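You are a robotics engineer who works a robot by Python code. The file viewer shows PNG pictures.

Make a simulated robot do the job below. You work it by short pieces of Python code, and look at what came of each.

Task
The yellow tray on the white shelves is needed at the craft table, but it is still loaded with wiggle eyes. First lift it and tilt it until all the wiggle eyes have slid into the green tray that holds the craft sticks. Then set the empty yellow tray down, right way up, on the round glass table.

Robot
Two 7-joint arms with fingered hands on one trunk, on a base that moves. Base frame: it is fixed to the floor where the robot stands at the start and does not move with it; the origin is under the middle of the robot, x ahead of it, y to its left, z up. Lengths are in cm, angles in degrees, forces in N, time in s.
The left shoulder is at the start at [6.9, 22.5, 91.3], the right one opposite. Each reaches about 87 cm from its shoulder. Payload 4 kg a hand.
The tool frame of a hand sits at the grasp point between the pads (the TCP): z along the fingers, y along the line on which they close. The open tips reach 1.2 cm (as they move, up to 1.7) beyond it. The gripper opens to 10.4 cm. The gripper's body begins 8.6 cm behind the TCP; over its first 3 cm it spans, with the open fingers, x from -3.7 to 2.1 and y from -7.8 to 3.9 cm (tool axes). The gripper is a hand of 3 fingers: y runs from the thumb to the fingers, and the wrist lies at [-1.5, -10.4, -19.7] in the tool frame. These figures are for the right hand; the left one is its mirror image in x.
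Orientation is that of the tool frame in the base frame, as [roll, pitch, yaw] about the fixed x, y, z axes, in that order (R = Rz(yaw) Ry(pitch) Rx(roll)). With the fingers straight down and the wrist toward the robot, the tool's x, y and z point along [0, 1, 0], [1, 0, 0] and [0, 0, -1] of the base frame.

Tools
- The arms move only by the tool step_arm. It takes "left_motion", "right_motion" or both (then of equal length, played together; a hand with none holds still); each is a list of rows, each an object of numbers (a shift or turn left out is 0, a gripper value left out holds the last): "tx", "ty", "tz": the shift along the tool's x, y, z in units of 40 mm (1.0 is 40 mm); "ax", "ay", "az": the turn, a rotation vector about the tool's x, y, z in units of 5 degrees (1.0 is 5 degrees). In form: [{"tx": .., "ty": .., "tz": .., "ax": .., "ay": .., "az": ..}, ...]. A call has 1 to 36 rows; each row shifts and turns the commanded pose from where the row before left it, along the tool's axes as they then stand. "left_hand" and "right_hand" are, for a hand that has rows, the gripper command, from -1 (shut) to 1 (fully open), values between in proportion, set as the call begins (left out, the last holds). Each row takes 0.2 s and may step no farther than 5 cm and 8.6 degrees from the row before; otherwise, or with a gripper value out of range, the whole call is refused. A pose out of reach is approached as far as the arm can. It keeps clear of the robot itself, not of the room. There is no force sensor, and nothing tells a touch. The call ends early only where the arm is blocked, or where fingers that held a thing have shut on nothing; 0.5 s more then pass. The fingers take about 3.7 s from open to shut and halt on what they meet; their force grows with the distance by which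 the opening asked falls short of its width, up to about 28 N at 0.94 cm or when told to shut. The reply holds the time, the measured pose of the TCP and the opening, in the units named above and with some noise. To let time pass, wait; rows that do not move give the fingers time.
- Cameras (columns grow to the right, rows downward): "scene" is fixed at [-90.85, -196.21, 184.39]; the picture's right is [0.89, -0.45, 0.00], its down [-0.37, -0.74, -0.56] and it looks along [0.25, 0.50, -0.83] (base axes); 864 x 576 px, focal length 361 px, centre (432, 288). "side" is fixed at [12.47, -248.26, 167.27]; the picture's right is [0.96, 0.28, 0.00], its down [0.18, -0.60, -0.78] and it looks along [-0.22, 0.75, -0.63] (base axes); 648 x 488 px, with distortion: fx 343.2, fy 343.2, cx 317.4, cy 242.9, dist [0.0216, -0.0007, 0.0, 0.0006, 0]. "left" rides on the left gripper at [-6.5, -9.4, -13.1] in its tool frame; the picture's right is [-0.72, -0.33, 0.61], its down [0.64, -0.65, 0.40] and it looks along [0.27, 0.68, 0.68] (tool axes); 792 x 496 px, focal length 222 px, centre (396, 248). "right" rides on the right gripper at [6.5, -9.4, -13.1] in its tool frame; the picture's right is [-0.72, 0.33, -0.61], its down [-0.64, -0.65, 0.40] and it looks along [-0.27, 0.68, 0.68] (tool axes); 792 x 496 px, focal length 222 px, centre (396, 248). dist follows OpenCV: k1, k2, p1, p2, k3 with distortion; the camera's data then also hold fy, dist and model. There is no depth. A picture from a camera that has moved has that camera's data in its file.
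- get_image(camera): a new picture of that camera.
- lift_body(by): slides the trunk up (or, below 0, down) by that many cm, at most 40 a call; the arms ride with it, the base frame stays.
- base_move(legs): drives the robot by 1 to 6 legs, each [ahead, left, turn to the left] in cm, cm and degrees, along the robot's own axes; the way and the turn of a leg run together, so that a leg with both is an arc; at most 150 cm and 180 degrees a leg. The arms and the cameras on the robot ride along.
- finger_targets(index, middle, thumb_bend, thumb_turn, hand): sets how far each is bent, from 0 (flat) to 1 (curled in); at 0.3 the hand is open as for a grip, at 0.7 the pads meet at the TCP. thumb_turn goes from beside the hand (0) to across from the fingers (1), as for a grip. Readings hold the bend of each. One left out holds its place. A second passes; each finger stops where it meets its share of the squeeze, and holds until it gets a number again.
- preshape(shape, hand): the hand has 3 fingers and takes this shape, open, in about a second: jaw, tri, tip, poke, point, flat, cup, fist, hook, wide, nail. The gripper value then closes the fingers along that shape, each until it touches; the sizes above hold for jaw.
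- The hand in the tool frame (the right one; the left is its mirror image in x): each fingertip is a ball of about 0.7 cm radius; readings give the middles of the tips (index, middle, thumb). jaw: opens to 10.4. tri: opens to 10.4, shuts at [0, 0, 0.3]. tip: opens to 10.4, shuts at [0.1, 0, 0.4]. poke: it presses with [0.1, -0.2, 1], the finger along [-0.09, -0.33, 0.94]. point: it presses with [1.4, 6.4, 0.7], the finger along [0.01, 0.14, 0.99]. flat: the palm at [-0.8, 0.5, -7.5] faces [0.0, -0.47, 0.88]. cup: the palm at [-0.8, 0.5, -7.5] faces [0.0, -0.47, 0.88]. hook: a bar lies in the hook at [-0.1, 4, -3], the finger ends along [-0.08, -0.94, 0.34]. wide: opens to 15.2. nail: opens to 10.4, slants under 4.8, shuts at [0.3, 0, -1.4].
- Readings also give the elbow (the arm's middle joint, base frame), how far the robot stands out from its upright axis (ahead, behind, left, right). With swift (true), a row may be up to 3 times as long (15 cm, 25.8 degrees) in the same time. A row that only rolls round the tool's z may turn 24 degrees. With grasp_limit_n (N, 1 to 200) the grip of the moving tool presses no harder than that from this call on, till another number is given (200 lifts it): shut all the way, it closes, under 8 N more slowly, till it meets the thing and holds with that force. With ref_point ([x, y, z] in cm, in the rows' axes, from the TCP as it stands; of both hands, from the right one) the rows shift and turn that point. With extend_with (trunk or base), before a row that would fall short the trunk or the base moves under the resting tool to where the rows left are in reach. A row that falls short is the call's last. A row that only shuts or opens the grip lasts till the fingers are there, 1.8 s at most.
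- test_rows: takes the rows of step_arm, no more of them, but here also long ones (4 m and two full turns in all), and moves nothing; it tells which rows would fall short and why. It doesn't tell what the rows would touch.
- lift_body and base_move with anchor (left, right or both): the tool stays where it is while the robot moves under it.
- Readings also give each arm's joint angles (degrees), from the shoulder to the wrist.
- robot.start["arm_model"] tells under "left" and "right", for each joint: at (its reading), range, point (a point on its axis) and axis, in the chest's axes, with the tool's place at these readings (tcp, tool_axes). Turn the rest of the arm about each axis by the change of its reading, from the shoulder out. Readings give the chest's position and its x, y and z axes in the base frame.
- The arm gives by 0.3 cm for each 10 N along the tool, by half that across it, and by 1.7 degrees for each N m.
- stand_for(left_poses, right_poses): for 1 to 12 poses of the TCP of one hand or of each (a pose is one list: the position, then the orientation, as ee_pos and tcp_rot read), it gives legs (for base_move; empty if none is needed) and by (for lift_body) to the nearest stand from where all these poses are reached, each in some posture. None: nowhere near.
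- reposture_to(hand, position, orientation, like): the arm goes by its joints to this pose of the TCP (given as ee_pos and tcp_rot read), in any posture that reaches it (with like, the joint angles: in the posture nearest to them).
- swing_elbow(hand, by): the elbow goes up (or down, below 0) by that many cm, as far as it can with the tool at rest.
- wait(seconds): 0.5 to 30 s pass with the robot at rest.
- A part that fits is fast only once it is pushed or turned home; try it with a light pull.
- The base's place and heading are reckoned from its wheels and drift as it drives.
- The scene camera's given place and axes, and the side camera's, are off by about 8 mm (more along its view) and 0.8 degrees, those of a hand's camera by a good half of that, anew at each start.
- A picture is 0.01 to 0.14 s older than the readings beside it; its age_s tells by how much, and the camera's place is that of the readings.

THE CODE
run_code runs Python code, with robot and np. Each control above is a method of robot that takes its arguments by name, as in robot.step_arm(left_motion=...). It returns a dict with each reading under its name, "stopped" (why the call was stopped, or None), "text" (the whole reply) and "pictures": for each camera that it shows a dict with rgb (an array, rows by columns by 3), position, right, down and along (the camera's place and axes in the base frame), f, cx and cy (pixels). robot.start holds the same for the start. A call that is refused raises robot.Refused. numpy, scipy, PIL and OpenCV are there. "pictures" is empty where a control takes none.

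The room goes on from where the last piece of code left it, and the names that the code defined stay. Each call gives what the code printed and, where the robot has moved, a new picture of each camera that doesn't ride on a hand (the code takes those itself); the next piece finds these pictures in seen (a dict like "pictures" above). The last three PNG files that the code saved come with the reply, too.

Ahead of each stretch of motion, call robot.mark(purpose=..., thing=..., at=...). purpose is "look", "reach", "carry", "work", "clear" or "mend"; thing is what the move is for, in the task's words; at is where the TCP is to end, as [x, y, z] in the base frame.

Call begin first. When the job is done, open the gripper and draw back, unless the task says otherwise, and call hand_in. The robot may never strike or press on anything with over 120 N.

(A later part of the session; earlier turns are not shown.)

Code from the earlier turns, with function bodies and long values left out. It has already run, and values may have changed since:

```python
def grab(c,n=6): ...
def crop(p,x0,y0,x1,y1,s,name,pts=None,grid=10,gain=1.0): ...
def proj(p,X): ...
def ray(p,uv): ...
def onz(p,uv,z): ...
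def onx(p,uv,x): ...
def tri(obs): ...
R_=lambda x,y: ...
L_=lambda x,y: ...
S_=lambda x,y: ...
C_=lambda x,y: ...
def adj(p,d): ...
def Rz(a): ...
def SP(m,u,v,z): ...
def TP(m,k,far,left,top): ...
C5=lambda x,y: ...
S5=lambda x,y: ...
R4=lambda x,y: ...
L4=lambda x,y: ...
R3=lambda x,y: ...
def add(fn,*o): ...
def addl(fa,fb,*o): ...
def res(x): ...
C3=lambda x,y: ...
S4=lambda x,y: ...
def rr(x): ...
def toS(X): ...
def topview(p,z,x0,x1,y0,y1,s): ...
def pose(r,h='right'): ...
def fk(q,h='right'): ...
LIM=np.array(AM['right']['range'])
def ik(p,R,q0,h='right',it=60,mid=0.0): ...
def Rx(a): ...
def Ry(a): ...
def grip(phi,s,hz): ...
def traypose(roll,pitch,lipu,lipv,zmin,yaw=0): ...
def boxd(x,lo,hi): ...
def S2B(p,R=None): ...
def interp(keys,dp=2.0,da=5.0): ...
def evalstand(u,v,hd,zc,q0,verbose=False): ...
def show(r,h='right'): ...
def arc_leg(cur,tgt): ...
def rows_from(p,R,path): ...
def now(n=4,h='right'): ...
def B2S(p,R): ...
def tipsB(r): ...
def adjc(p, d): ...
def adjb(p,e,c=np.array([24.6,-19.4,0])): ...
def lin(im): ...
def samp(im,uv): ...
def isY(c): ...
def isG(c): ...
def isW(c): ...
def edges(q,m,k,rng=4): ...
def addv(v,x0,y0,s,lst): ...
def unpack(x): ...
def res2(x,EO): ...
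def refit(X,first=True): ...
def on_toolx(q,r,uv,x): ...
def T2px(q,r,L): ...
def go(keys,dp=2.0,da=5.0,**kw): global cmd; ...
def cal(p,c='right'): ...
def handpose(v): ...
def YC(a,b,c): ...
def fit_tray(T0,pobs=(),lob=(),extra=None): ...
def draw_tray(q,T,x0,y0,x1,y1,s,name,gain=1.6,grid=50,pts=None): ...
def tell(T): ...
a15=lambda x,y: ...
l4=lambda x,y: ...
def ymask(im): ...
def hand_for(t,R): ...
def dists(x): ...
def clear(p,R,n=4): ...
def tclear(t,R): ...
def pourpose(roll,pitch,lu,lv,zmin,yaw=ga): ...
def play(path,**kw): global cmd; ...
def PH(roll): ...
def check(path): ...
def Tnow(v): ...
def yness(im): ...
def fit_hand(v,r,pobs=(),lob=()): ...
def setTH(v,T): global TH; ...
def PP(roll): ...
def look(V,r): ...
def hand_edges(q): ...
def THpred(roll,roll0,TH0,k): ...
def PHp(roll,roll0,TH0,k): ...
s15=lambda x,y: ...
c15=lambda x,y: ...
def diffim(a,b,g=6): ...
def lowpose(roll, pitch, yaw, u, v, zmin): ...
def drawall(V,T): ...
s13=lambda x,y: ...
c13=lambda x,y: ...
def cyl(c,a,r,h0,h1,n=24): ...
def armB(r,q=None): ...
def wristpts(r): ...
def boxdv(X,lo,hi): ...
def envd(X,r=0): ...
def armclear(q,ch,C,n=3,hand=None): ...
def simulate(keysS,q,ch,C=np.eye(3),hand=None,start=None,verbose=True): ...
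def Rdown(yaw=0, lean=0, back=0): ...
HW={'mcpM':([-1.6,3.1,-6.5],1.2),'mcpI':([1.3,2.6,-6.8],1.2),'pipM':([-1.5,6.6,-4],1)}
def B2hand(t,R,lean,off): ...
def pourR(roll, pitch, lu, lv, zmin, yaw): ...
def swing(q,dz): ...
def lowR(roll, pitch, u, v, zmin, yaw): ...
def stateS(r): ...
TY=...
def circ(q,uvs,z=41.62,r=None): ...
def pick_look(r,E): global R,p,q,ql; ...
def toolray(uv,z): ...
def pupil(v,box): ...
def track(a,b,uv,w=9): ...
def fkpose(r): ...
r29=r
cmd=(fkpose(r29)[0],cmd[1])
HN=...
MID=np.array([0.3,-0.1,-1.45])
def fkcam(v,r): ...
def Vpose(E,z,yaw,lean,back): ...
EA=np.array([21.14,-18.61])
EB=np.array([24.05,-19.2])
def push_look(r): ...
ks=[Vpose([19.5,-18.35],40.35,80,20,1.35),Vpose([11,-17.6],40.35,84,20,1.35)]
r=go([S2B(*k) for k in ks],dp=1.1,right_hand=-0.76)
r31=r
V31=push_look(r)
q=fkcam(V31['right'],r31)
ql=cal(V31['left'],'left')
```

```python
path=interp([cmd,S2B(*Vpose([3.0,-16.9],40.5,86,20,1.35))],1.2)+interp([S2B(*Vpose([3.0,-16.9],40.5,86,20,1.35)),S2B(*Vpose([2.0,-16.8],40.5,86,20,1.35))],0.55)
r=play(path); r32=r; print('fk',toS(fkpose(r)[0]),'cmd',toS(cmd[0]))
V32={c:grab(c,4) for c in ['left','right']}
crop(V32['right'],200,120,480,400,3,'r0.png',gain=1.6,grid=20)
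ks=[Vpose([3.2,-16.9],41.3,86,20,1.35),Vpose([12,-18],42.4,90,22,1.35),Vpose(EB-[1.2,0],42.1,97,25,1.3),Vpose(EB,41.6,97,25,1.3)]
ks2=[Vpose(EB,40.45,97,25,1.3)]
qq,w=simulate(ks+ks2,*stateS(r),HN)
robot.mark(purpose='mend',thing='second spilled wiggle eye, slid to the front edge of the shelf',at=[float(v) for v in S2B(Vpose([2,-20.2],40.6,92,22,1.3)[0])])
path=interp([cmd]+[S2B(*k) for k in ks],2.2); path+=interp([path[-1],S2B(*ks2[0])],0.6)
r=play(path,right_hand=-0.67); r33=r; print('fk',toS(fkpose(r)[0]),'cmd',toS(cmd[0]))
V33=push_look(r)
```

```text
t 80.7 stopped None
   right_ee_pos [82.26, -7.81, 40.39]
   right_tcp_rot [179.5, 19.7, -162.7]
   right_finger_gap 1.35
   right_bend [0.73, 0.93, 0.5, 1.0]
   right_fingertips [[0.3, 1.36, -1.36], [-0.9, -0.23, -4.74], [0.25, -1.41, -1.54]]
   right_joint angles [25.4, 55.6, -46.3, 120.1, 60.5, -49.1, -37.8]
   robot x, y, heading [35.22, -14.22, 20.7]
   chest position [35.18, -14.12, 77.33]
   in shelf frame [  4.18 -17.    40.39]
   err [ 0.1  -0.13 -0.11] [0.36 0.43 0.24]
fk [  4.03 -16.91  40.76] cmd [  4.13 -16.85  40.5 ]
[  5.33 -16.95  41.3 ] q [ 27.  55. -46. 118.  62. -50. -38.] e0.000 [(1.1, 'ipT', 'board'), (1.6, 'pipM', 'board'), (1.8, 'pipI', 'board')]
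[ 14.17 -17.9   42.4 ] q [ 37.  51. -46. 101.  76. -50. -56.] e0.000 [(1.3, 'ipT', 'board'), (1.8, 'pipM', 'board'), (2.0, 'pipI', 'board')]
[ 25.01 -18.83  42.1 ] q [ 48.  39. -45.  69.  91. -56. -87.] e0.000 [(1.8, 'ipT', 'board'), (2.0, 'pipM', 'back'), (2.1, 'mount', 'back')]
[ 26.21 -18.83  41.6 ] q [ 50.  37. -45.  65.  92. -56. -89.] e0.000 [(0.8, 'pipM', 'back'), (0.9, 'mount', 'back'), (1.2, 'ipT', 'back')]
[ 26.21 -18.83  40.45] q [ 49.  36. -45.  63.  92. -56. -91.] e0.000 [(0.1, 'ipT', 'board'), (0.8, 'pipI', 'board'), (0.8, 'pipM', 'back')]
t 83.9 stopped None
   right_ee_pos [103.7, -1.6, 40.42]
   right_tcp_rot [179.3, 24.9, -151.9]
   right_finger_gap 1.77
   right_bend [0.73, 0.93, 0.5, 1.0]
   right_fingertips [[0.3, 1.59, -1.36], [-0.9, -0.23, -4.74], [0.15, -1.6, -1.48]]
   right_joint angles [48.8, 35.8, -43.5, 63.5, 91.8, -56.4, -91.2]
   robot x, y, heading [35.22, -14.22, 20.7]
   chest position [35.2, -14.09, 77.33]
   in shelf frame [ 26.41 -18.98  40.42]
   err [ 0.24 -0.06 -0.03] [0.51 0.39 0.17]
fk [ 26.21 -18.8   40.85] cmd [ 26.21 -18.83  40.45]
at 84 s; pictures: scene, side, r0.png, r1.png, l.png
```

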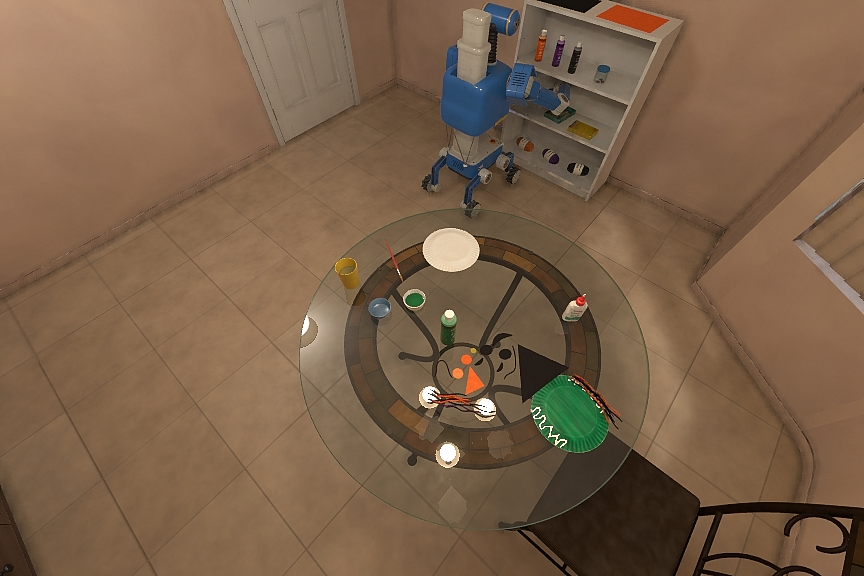

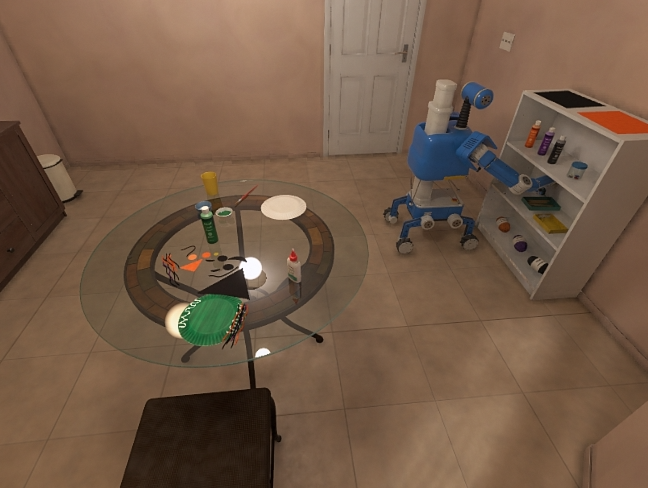

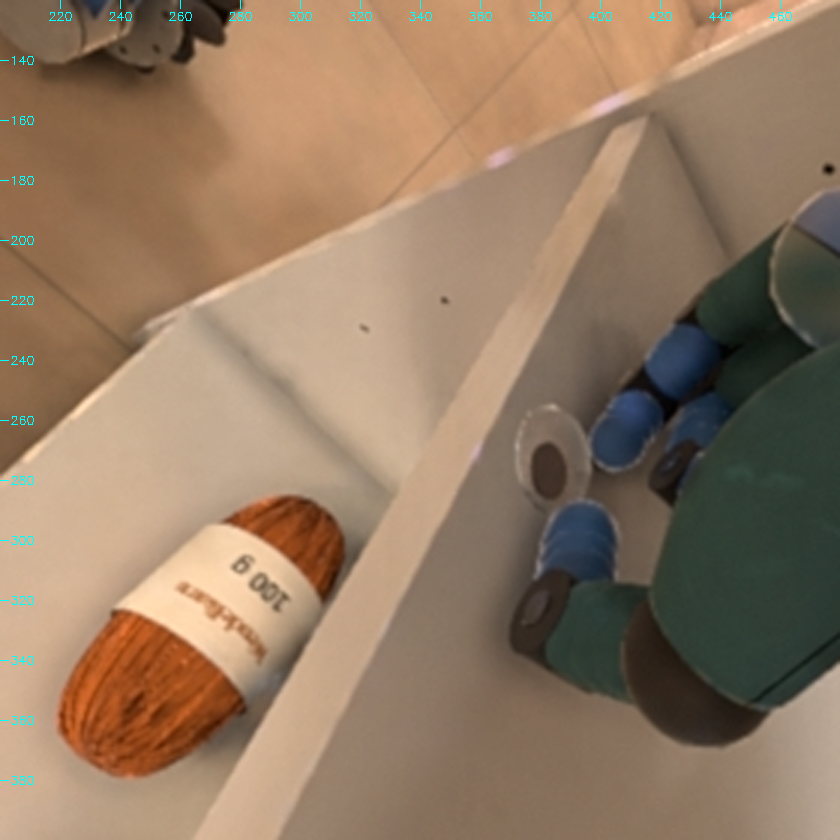

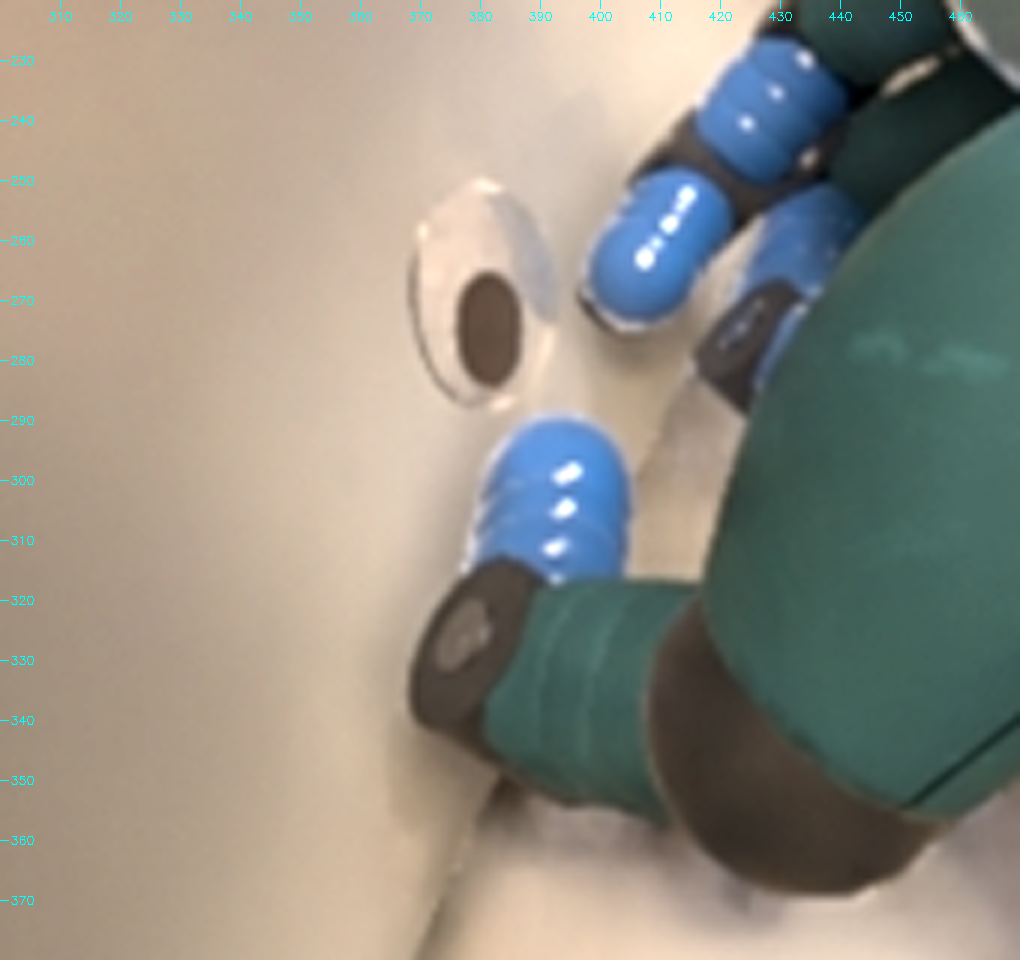

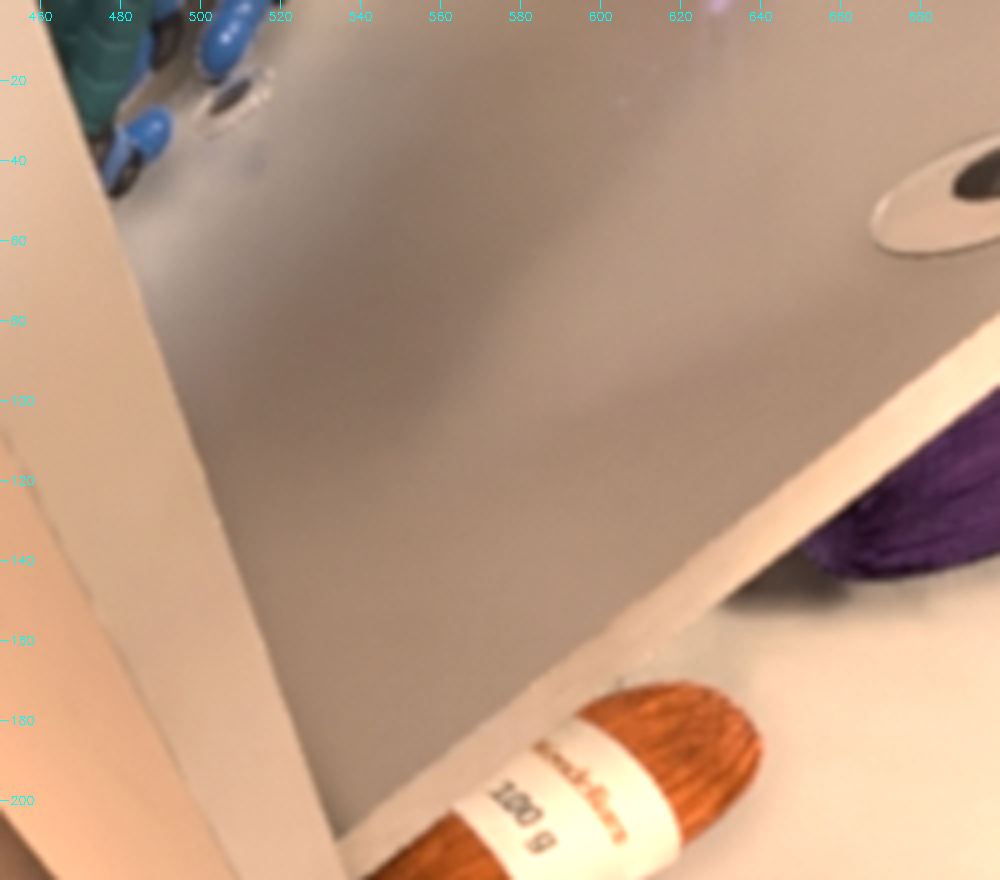

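```python
V={c:grab(c,6) for c in ['left','right','scene','side']}
crop(V['right'],0,0,792,496,1.6,'r0.png',gain=1.6,grid=50)
crop(V['right'],300,220,470,380,6,'r1.png',gain=1.8)
crop(V['left'],0,0,792,496,1.6,'l.png',gain=1.6,grid=50)
print(B2S(*cmd), MID); show(r33)
print(HN.keys(),HW.keys())
```

```text
(array([ 26.21, -18.83,  40.45]), array([[-0.9 , -0.12,  0.42],
       [-0.11,  0.99,  0.05],
       [-0.42,  0.  , -0.91]])) [ 0.3  -0.1  -1.45]
t 83.9 stopped None
   right_ee_pos [103.7, -1.6, 40.42]
   right_tcp_rot [179.3, 24.9, -151.9]
   right_finger_gap 1.77
   right_bend [0.73, 0.93, 0.5, 1.0]
   right_fingertips [[0.3, 1.59, -1.36], [-0.9, -0.23, -4.74], [0.15, -1.6, -1.48]]
   right_joint angles [48.8, 35.8, -43.5, 63.5, 91.8, -56.4, -91.2]
   robot x, y, heading [35.22, -14.22, 20.7]
   chest position [35.2, -14.09, 77.33]
   in shelf frame [ 26.41 -18.98  40.42]
dict_keys(['mcpM', 'mcpI', 'pipI', 'pipM', 'mcpT', 'ipT']) dict_keys(['mcpM', 'mcpI', 'pipM'])
at 84 s; pictures: r0.png, r1.png, l.png
```

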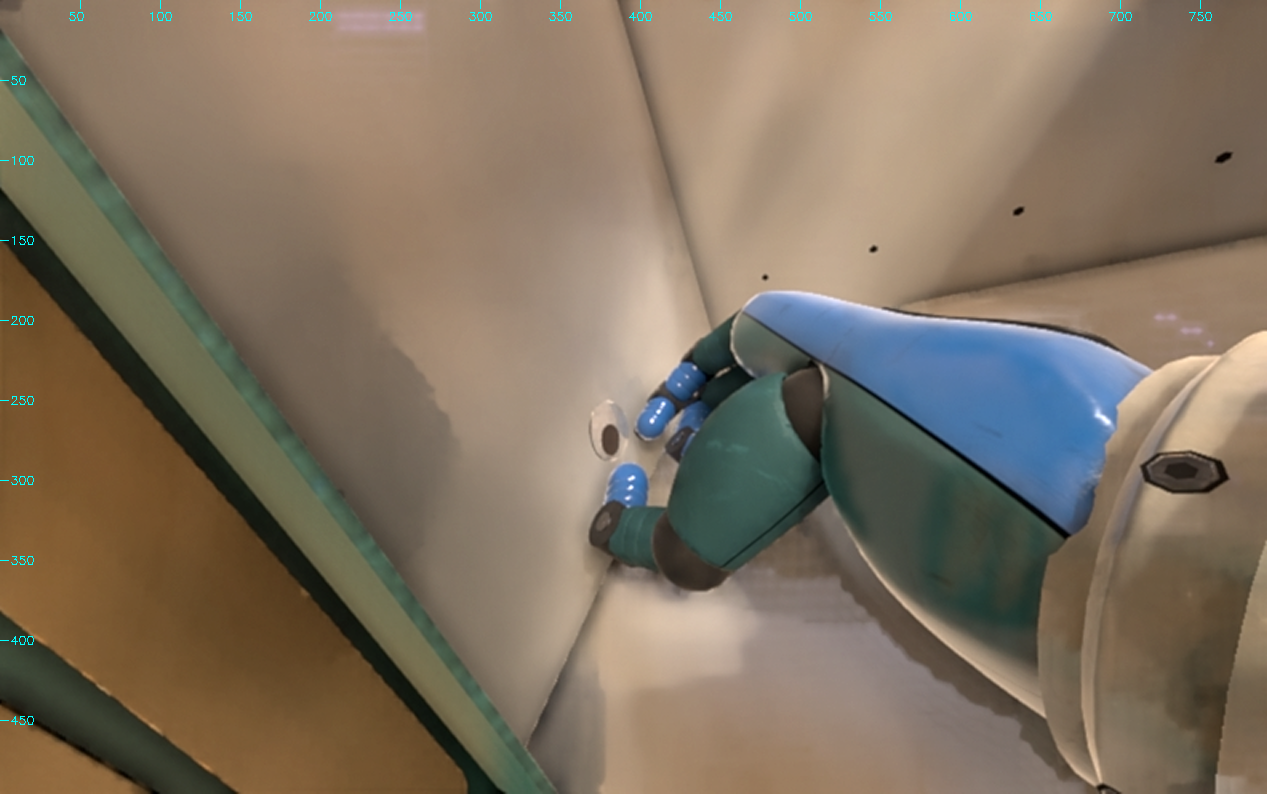

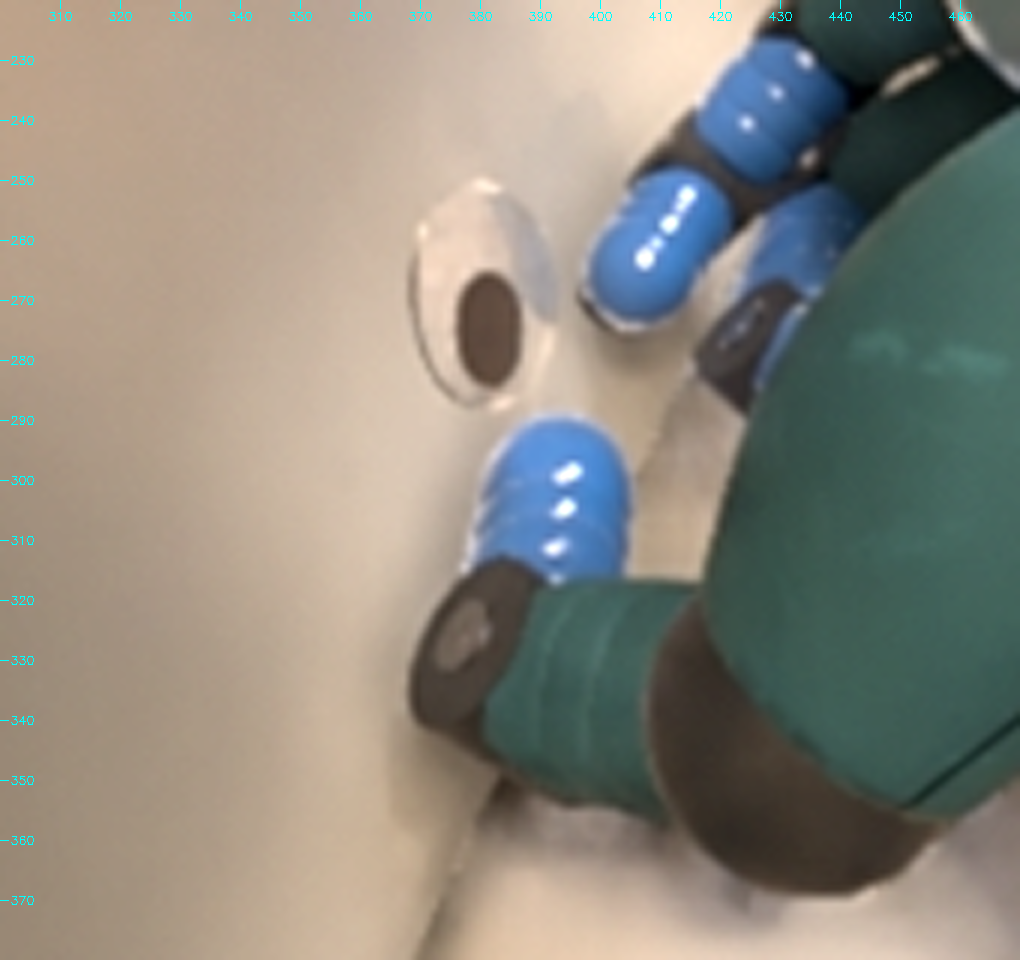

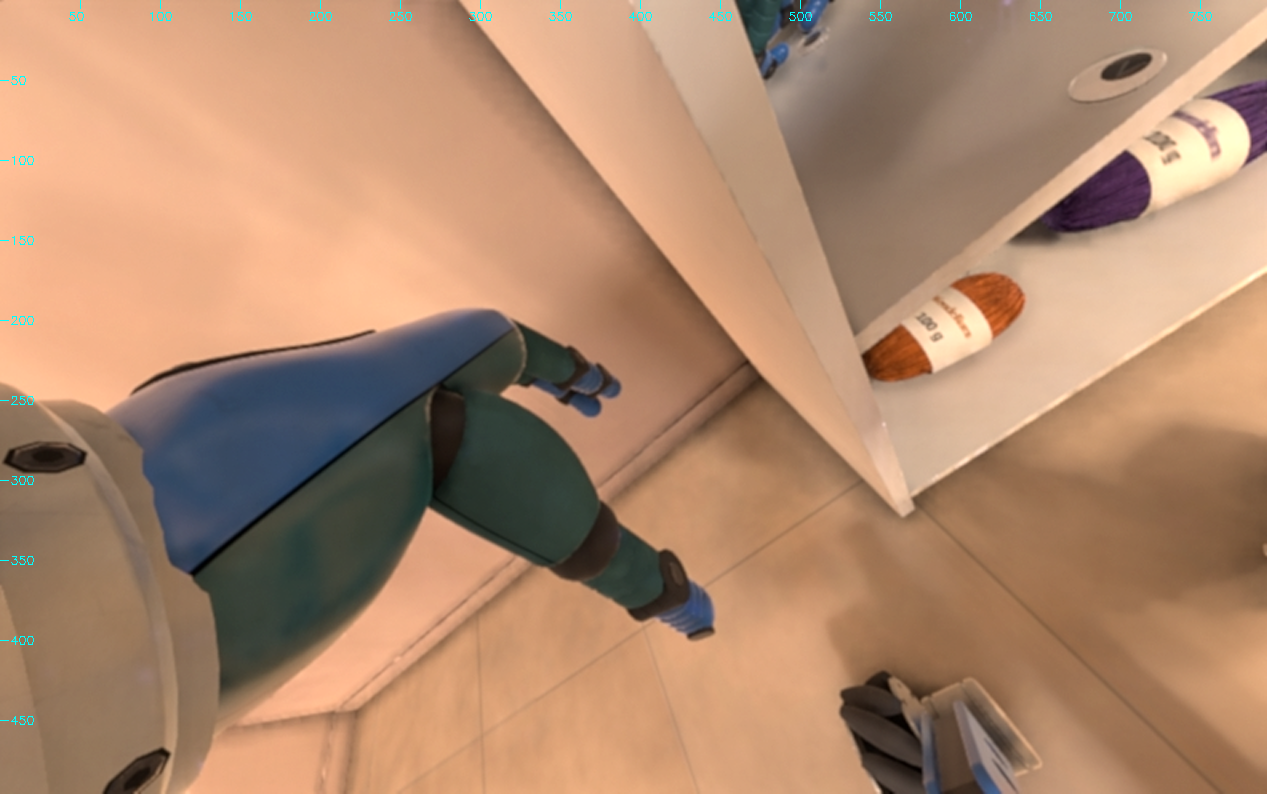

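```python
q,ch,C=stateS(r33)
keys=[Vpose([21,-19.2],40.45,94,24,1.35),Vpose([16,-19.2],40.45,92,22,1.35)]
keys2=[Vpose([8,-19.3],40.5,92,20,1.35),Vpose([2.2,-20.2],40.5,98,20,1.35)]
simulate(keys+keys2,q,ch,C,HN)
robot.mark(purpose='mend',thing='second spilled wiggle eye',at=[float(x) for x in S2B(keys2[-1][0])])
r34=go([S2B(*k) for k in keys],dp=1.0,right_hand=-0.76)
V=push_look(r34)
```

```text
[ 23.2  -18.95  40.45] q [ 45.  40. -45.  74.  87. -53. -81.] e0.000 [(0.2, 'ipT', 'board'), (0.8, 'pipI', 'board'), (0.8, 'pipM', 'board')]
[ 18.17 -19.02  40.45] q [ 40.  46. -46.  88.  83. -51. -69.] e0.000 [(0.2, 'ipT', 'board'), (0.8, 'pipI', 'board'), (0.8, 'pipM', 'board')]
[ 10.12 -19.13  40.5 ] q [ 32.  54. -46. 106.  77. -50. -58.] e0.000 [(0.2, 'ipT', 'board'), (0.8, 'pipM', 'board'), (0.9, 'pipI', 'board')]
[  4.29 -19.8   40.5 ] q [ 26.  60. -46. 115.  79. -49. -62.] e0.000 [(0.3, 'ipT', 'board'), (0.8, 'pipM', 'board'), (1.0, 'pipI', 'board')]
t 86.3 stopped None
   right_ee_pos [96.11, -4.79, 40.44]
   right_tcp_rot [179.3, 21.8, -156.7]
   right_finger_gap 1.22
   right_bend [0.74, 0.94, 0.5, 1.0]
   right_fingertips [[0.27, 1.28, -1.34], [-0.91, -0.34, -4.98], [0.18, -1.27, -1.51]]
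   right_joint angles [40.0, 46.8, -46.2, 88.5, 84.4, -51.2, -69.8]
   robot x, y, heading [35.22, -14.22, 20.7]
   chest position [35.18, -14.1, 77.28]
   in shelf frame [ 18.18 -19.2   40.44]
   err [ 0.08 -0.16 -0.01] [0.52 0.44 0.33]
at 86 s; pictures: scene, side, r1.png, l.png
```

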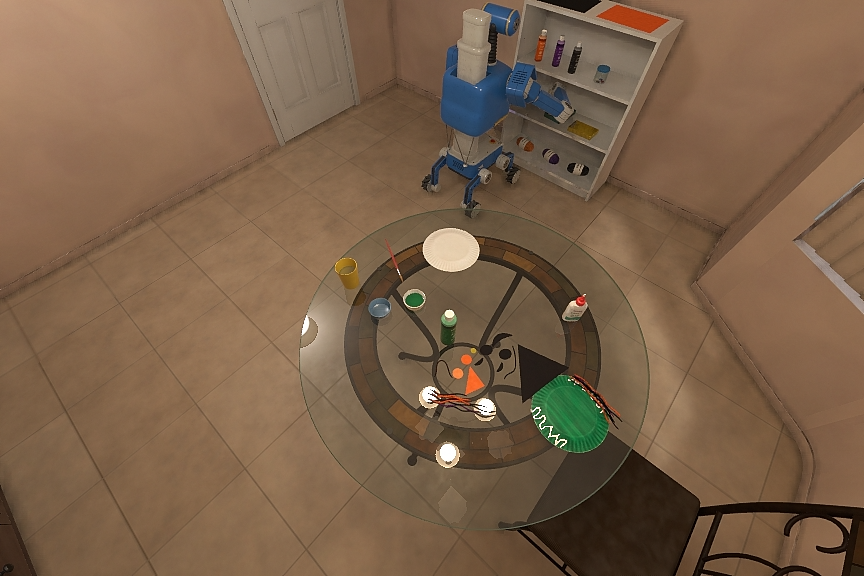

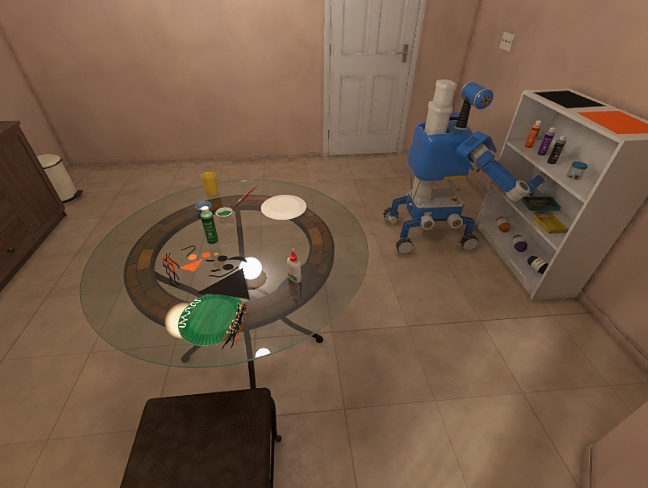

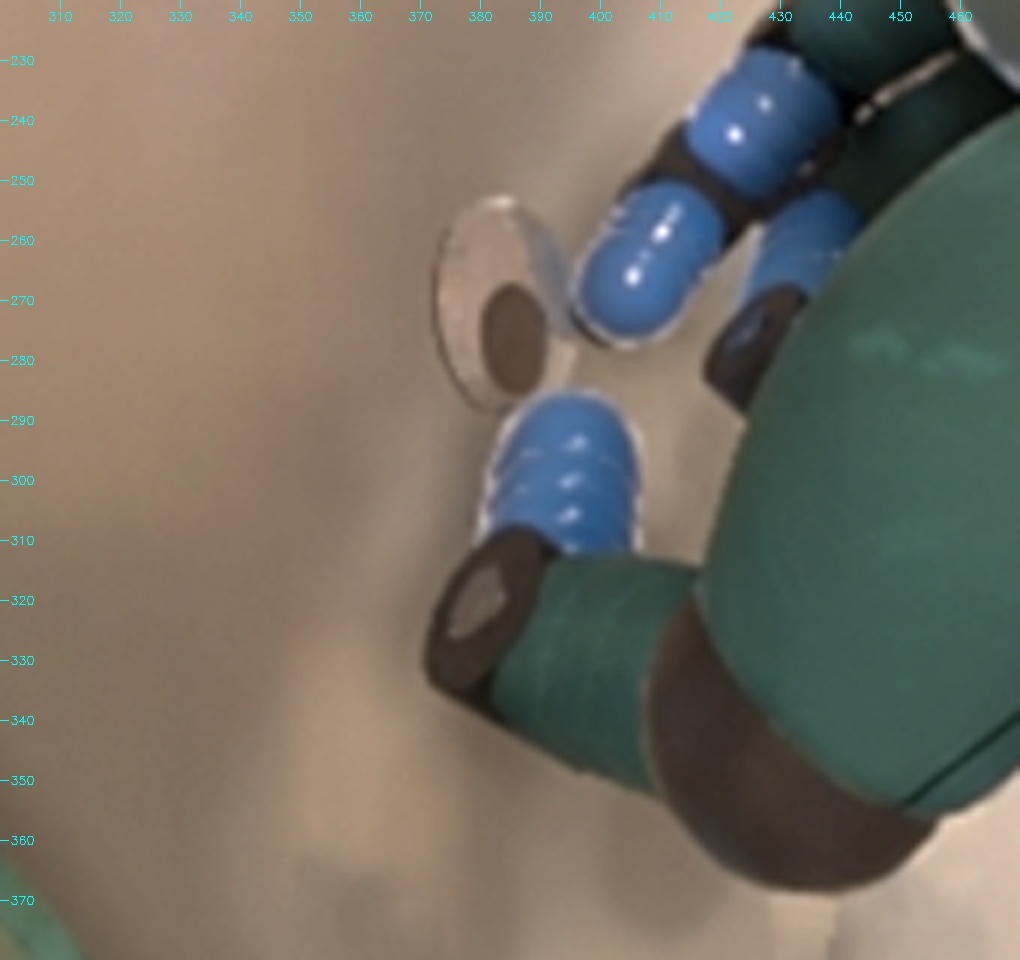

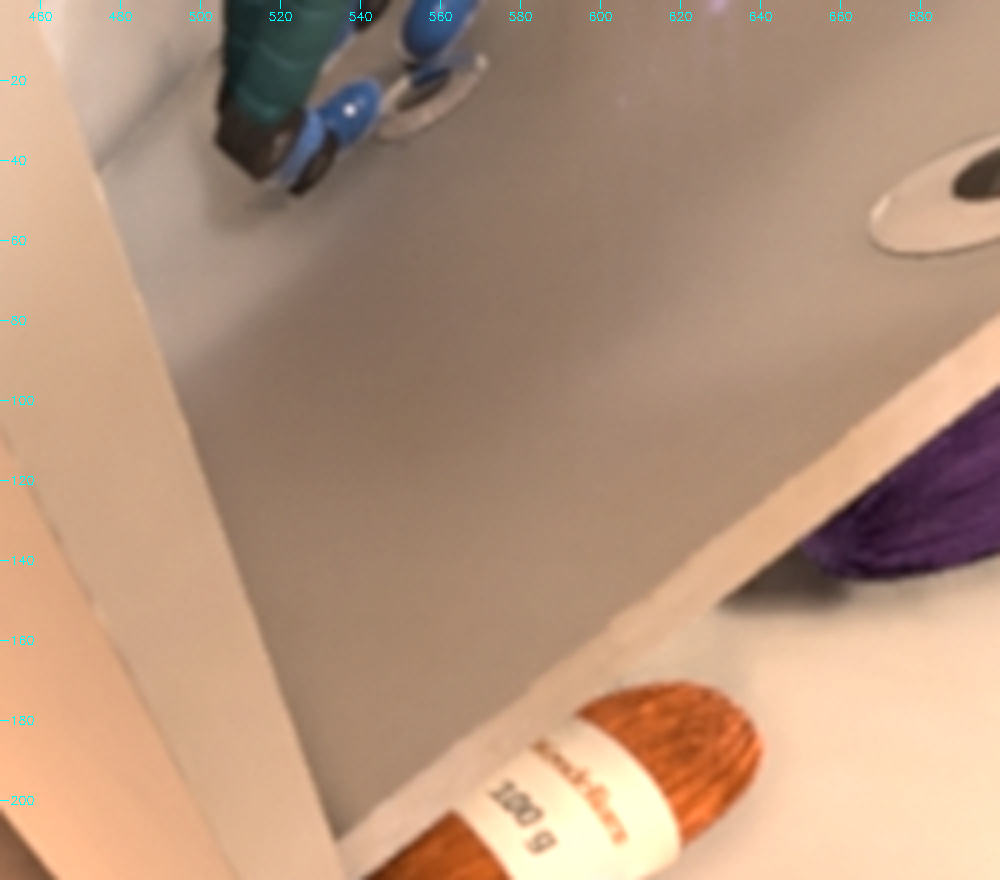

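```python
keys=[Vpose([8.5,-17.3],40.5,88,20,1.35)]
robot.mark(purpose='mend',thing='second spilled wiggle eye',at=[float(x) for x in S2B(Vpose([4.8,-16.8],40.5,90,20,1.35)[0])])
r35=go([S2B(*k) for k in keys],dp=1.0)
V={c:grab(c,6) for c in ['left','right']}
crop(V['right'],200,100,470,380,4,'r1.png',gain=1.8,grid=20)
crop(V['left'],520,0,792,180,4,'l.png',gain=1.8,grid=20)
```

```text
t 88.4 stopped None
   right_ee_pos [88.42, -5.9, 40.52]
   right_tcp_rot [179.2, 19.9, -160.4]
   right_finger_gap 1.28
   right_bend [0.73, 0.93, 0.5, 1.0]
   right_fingertips [[0.33, 1.41, -1.45], [-0.89, -0.37, -4.85], [0.17, -1.37, -1.42]]
   right_joint angles [34.0, 52.5, -48.2, 106.4, 72.5, -48.3, -50.0]
   robot x, y, heading [35.22, -14.22, 20.7]
   chest position [35.33, -14.11, 77.2]
   in shelf frame [ 10.61 -17.45  40.52]
   err [ 0.05 -0.17  0.02] [0.68 0.34 0.65]
at 88 s; pictures: scene, side, r1.png, l.png
```

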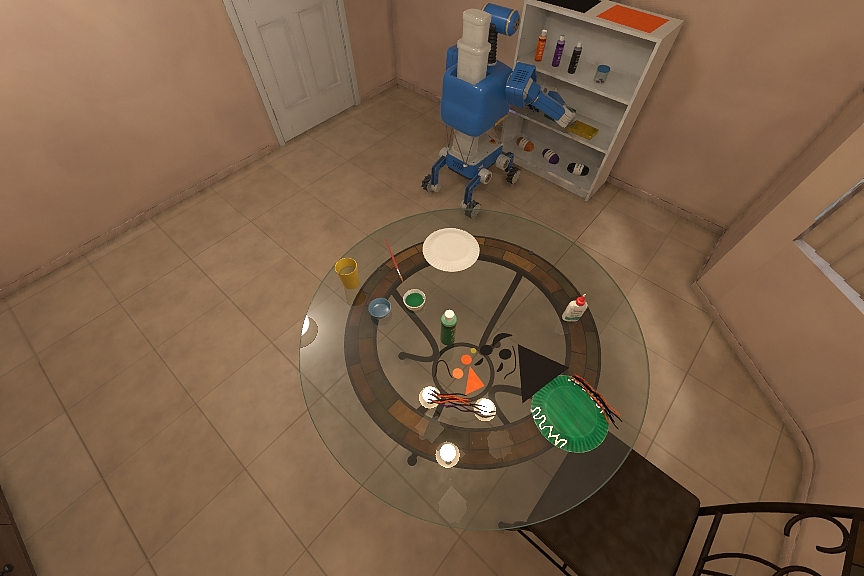

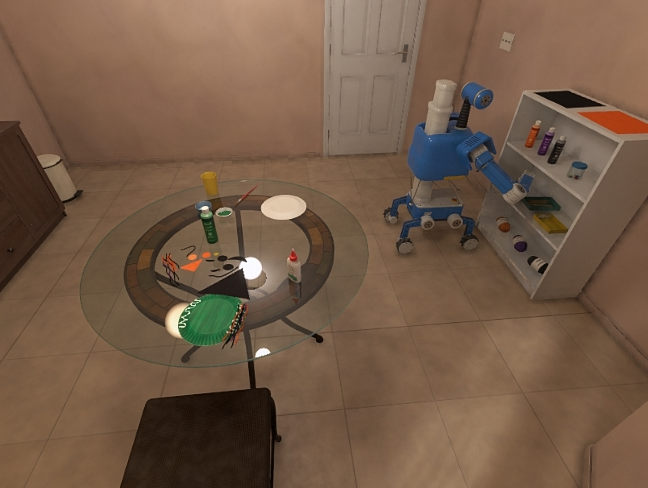

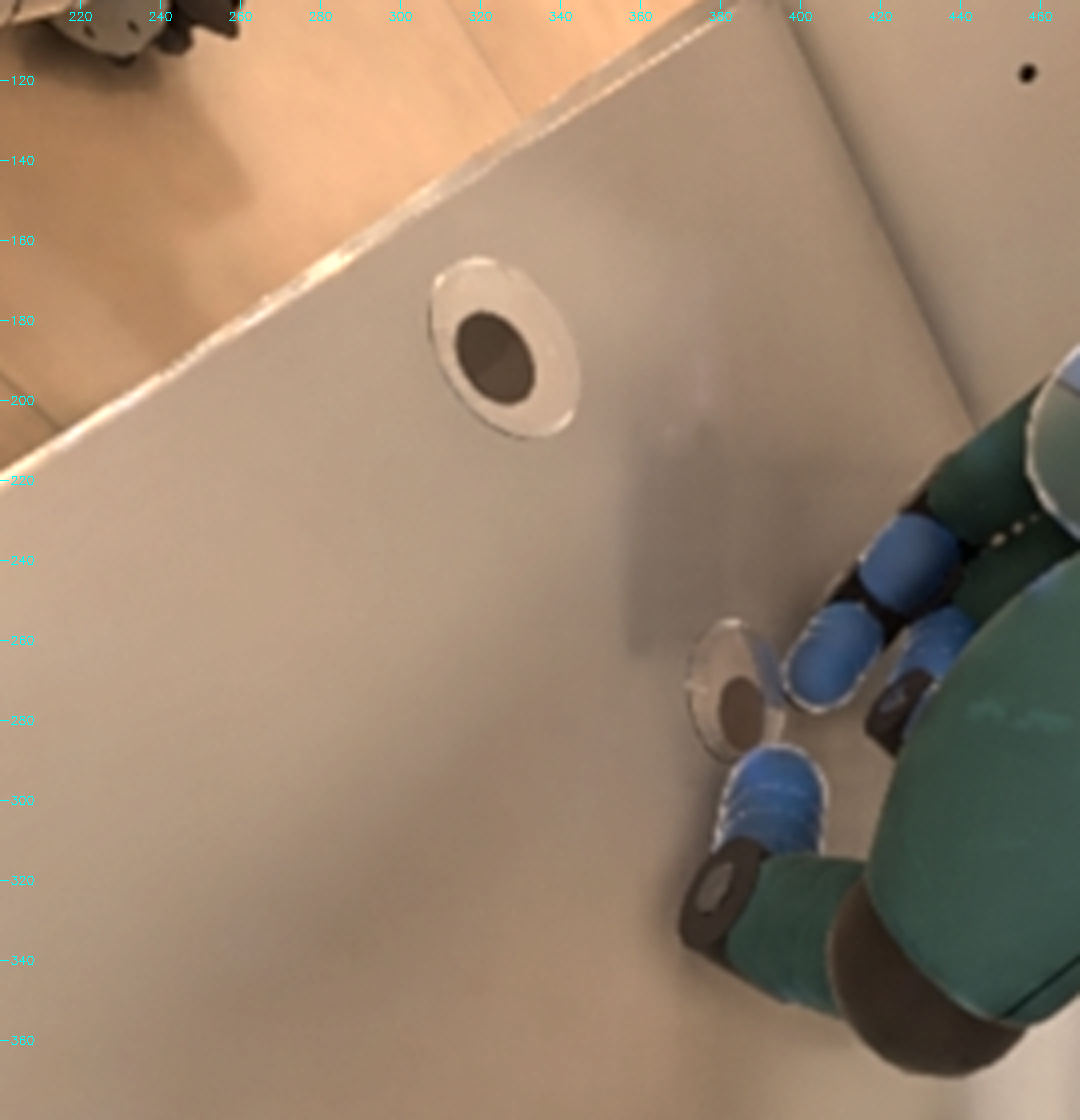

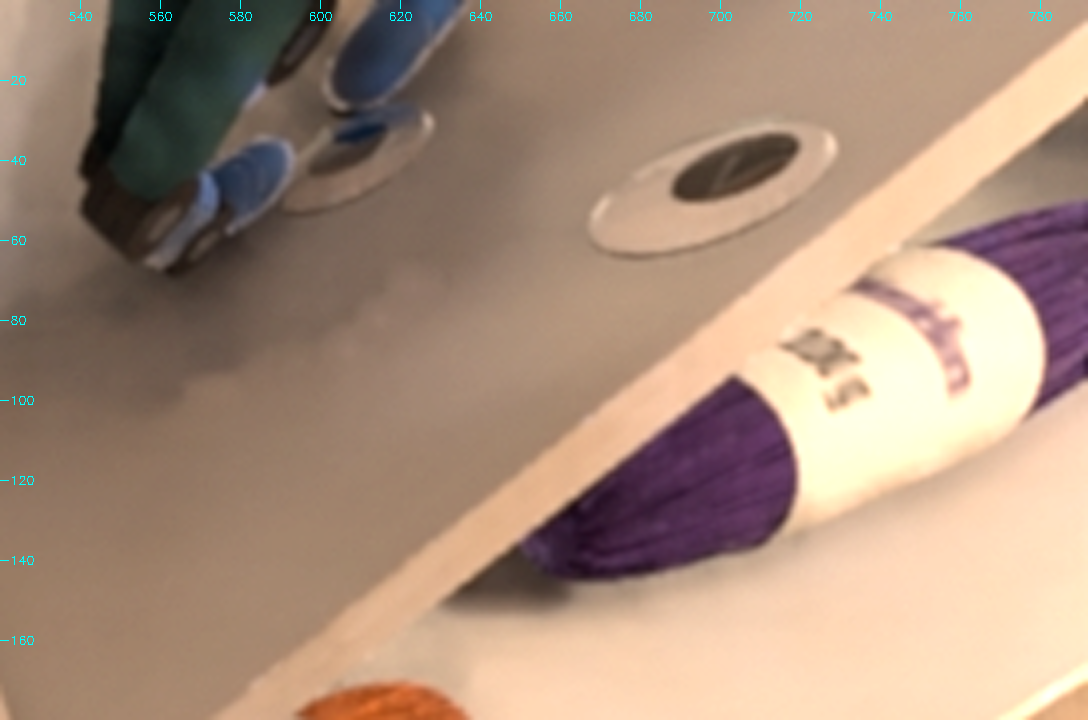

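```python
qr=fkcam(V['right'],r35)
f=lambda L:[(200+x/4,100+y/4) for x,y in L]
for z in (41.3,41.6):
    A_=circ(qr,f([(478,258),(440,275),(429,315),(445,375),(480,418),(530,437),(570,418),(580,370),(560,315),(520,272)]),z)
    B_=circ(qr,f([(730,619),(700,635),(686,685),(697,730),(720,756),(783,720),(775,675),(755,637)]),z)
    print([toS(onz(qr,uv,z-.15)) for uv in f([(0,474),(200,345),(400,207),(600,75)])])
ql=cal(V['left'],'left')
f=lambda L:[(520+x/4,y/4) for x,y in L]
circ(ql,f([(588,225),(620,185),(700,140),(780,121),(825,126),(837,150),(800,198),(720,240),(640,256),(600,248)]),41.6)
circ(ql,f([(282,208),(310,211),(360,196),(410,160),(433,125),(415,105),(375,110),(320,140)]),41.6)
print([toS(onz(ql,uv,41.46)) for uv in f([(215,718),(500,490),(800,255),(1080,30)])])
print(toS(fkpose(r35)[0]))
```

```text
circle [  2.21 -16.89   1.29] [-0.01  0.   -0.    0.01  0.01 -0.02 -0.    0.02  0.   -0.    0.  ]
circle [  8.89 -17.37   1.3 ] [ 0.01  0.03  0.06 -0.   -0.09  0.12 -0.05 -0.07  0.  ]
[array([  0.18, -22.7 ,  41.15]), array([  0.16, -20.41,  41.15]), array([  0.04, -16.85,  41.15]), array([ -0.1 , -10.93,  41.15])]
circle [  2.15 -17.2    1.25] [-0.01  0.   -0.    0.01  0.01 -0.02 -0.    0.02  0.   -0.    0.  ]
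circle [  8.62 -17.67   1.26] [ 0.01  0.03  0.05 -0.   -0.09  0.12 -0.05 -0.07  0.  ]
[array([  0.19, -22.82,  41.45]), array([  0.17, -20.6 ,  41.45]), array([  0.05, -17.15,  41.45]), array([ -0.08, -11.42,  41.45])]
circle [  1.87 -16.42   1.28] [ 0.   -0.02  0.01  0.01  0.01 -0.03 -0.01  0.02  0.01 -0.01  0.  ]
circle [  8.41 -16.95   1.29] [-0.03  0.01  0.06 -0.04 -0.05  0.01  0.07 -0.05  0.  ]
[array([-0.13, -5.57, 41.46]), array([ -0.08, -10.86,  41.46]), array([ -0.1 , -15.5 ,  41.46]), array([ -0.05, -19.3 ,  41.46])]
[ 10.75 -17.42  40.7 ]
at 88 s; pictures: none, as the robot has not moved
```

```python
k1=Vpose([4.68,-16.8],40.5,88,20,1.35)
r36=go([S2B(*k1)],dp=0.9)
V={c:grab(c,6) for c in ['left','right']}
crop(V['right'],200,100,470,380,4,'r1.png',gain=1.8,grid=20)
crop(V['left'],520,0,792,180,4,'l.png',gain=1.8,grid=20)
q,ch,C=stateS(r36)
print(TY)
g=B2hand(TY[0],TY[1],18,0); print(g)
k2=Vpose([5.3,-16.8],41.5,88,20,1.35); k3=Vpose([4.5,-18],45,84,20,1.35)
k4=(np.array([4,-32,47.]),Rdown(48,19)); k5=(np.array([5,-54.5,46.5]),Rdown(0,18))
simulate([k2,k3,k4,k5,(g[0]+[0,0,2.2],g[1]),g],q,ch,C,HW)
print(LIM)
```

```text
t 89.8 stopped None
   right_ee_pos [84.77, -6.86, 40.5]
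   right_tcp_rot [179.2, 19.9, -160.4]
   right_finger_gap 1.29
   right_bend [0.73, 0.93, 0.5, 1.0]
   right_fingertips [[0.29, 1.36, -1.35], [-0.89, -0.43, -4.72], [0.17, -1.37, -1.42]]
   right_joint angles [30.1, 55.0, -48.2, 114.4, 67.1, -47.9, -44.1]
   robot x, y, heading [35.22, -14.22, 20.7]
   chest position [35.33, -14.11, 77.2]
   in shelf frame [  6.86 -17.03  40.5 ]
   err [ 0.14 -0.22  0.  ] [0.68 0.34 0.65]
(array([100.99, -41.98,  41.37]), array([[ 0.94, -0.34,  0.  ],
       [ 0.34,  0.94,  0.  ],
       [-0.  , -0.  ,  1.  ]]))
(array([100.99, -41.98,  42.97]), array([[-0.33,  0.94,  0.11],
       [ 0.89,  0.34, -0.29],
       [-0.31, -0.  , -0.95]]))
[  7.43 -16.77  41.5 ] q [ 31.  55. -48. 114.  67. -49. -42.] e0.000 [(3.3, 'pipM', 'board'), (4.7, 'mcpI', 'board'), (5.5, 'mcpM', 'board')]
[  6.63 -18.12  45.  ] q [ 31.  59. -44. 121.  65. -52. -35.] e0.000 [(3.7, 'fore', 'ceil'), (3.9, 'wr2', 'ceil'), (4.0, 'wrist', 'ceil')]
[  4. -32.  47.] q [  9.  75. -26. 132.  48. -51.   3.] e0.000 [(2.5, 'wrist', 'ceil'), (3.4, 'wr2', 'ceil'), (3.9, 'fore', 'ceil')]
[  5.  -54.5  46.5] q [-10.  81.  -6. 117.  40. -56.  32.] e0.000 [(2.9, 'wrist', 'ceil'), (4.5, 'wr2', 'ceil'), (5.5, 'mount', 'ceil')]
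[100.99 -41.98  45.17] q [ 61.  17. -74.   3. 104. -43. -37.] e3.849 [(-3.9, 'elbow', 'ceil'), (-3.1, 'mount', 'green'), (-2.9, 'lens', 'green')]
[100.99 -41.98  42.97] q [ 60.  16. -74.   3. 104. -42. -37.] e3.881 [(-3.4, 'cam', 'green'), (-2.7, 'mount', 'green'), (-2.4, 'lens', 'green')]
[[ -66.  170.]
 [ -23.  147.]
 [-147.  147.]
 [   2.  144.]
 [-164.  164.]
 [-115.  115.]
 [-172.  172.]]
at 90 s; pictures: scene, side, r1.png, l.png
```

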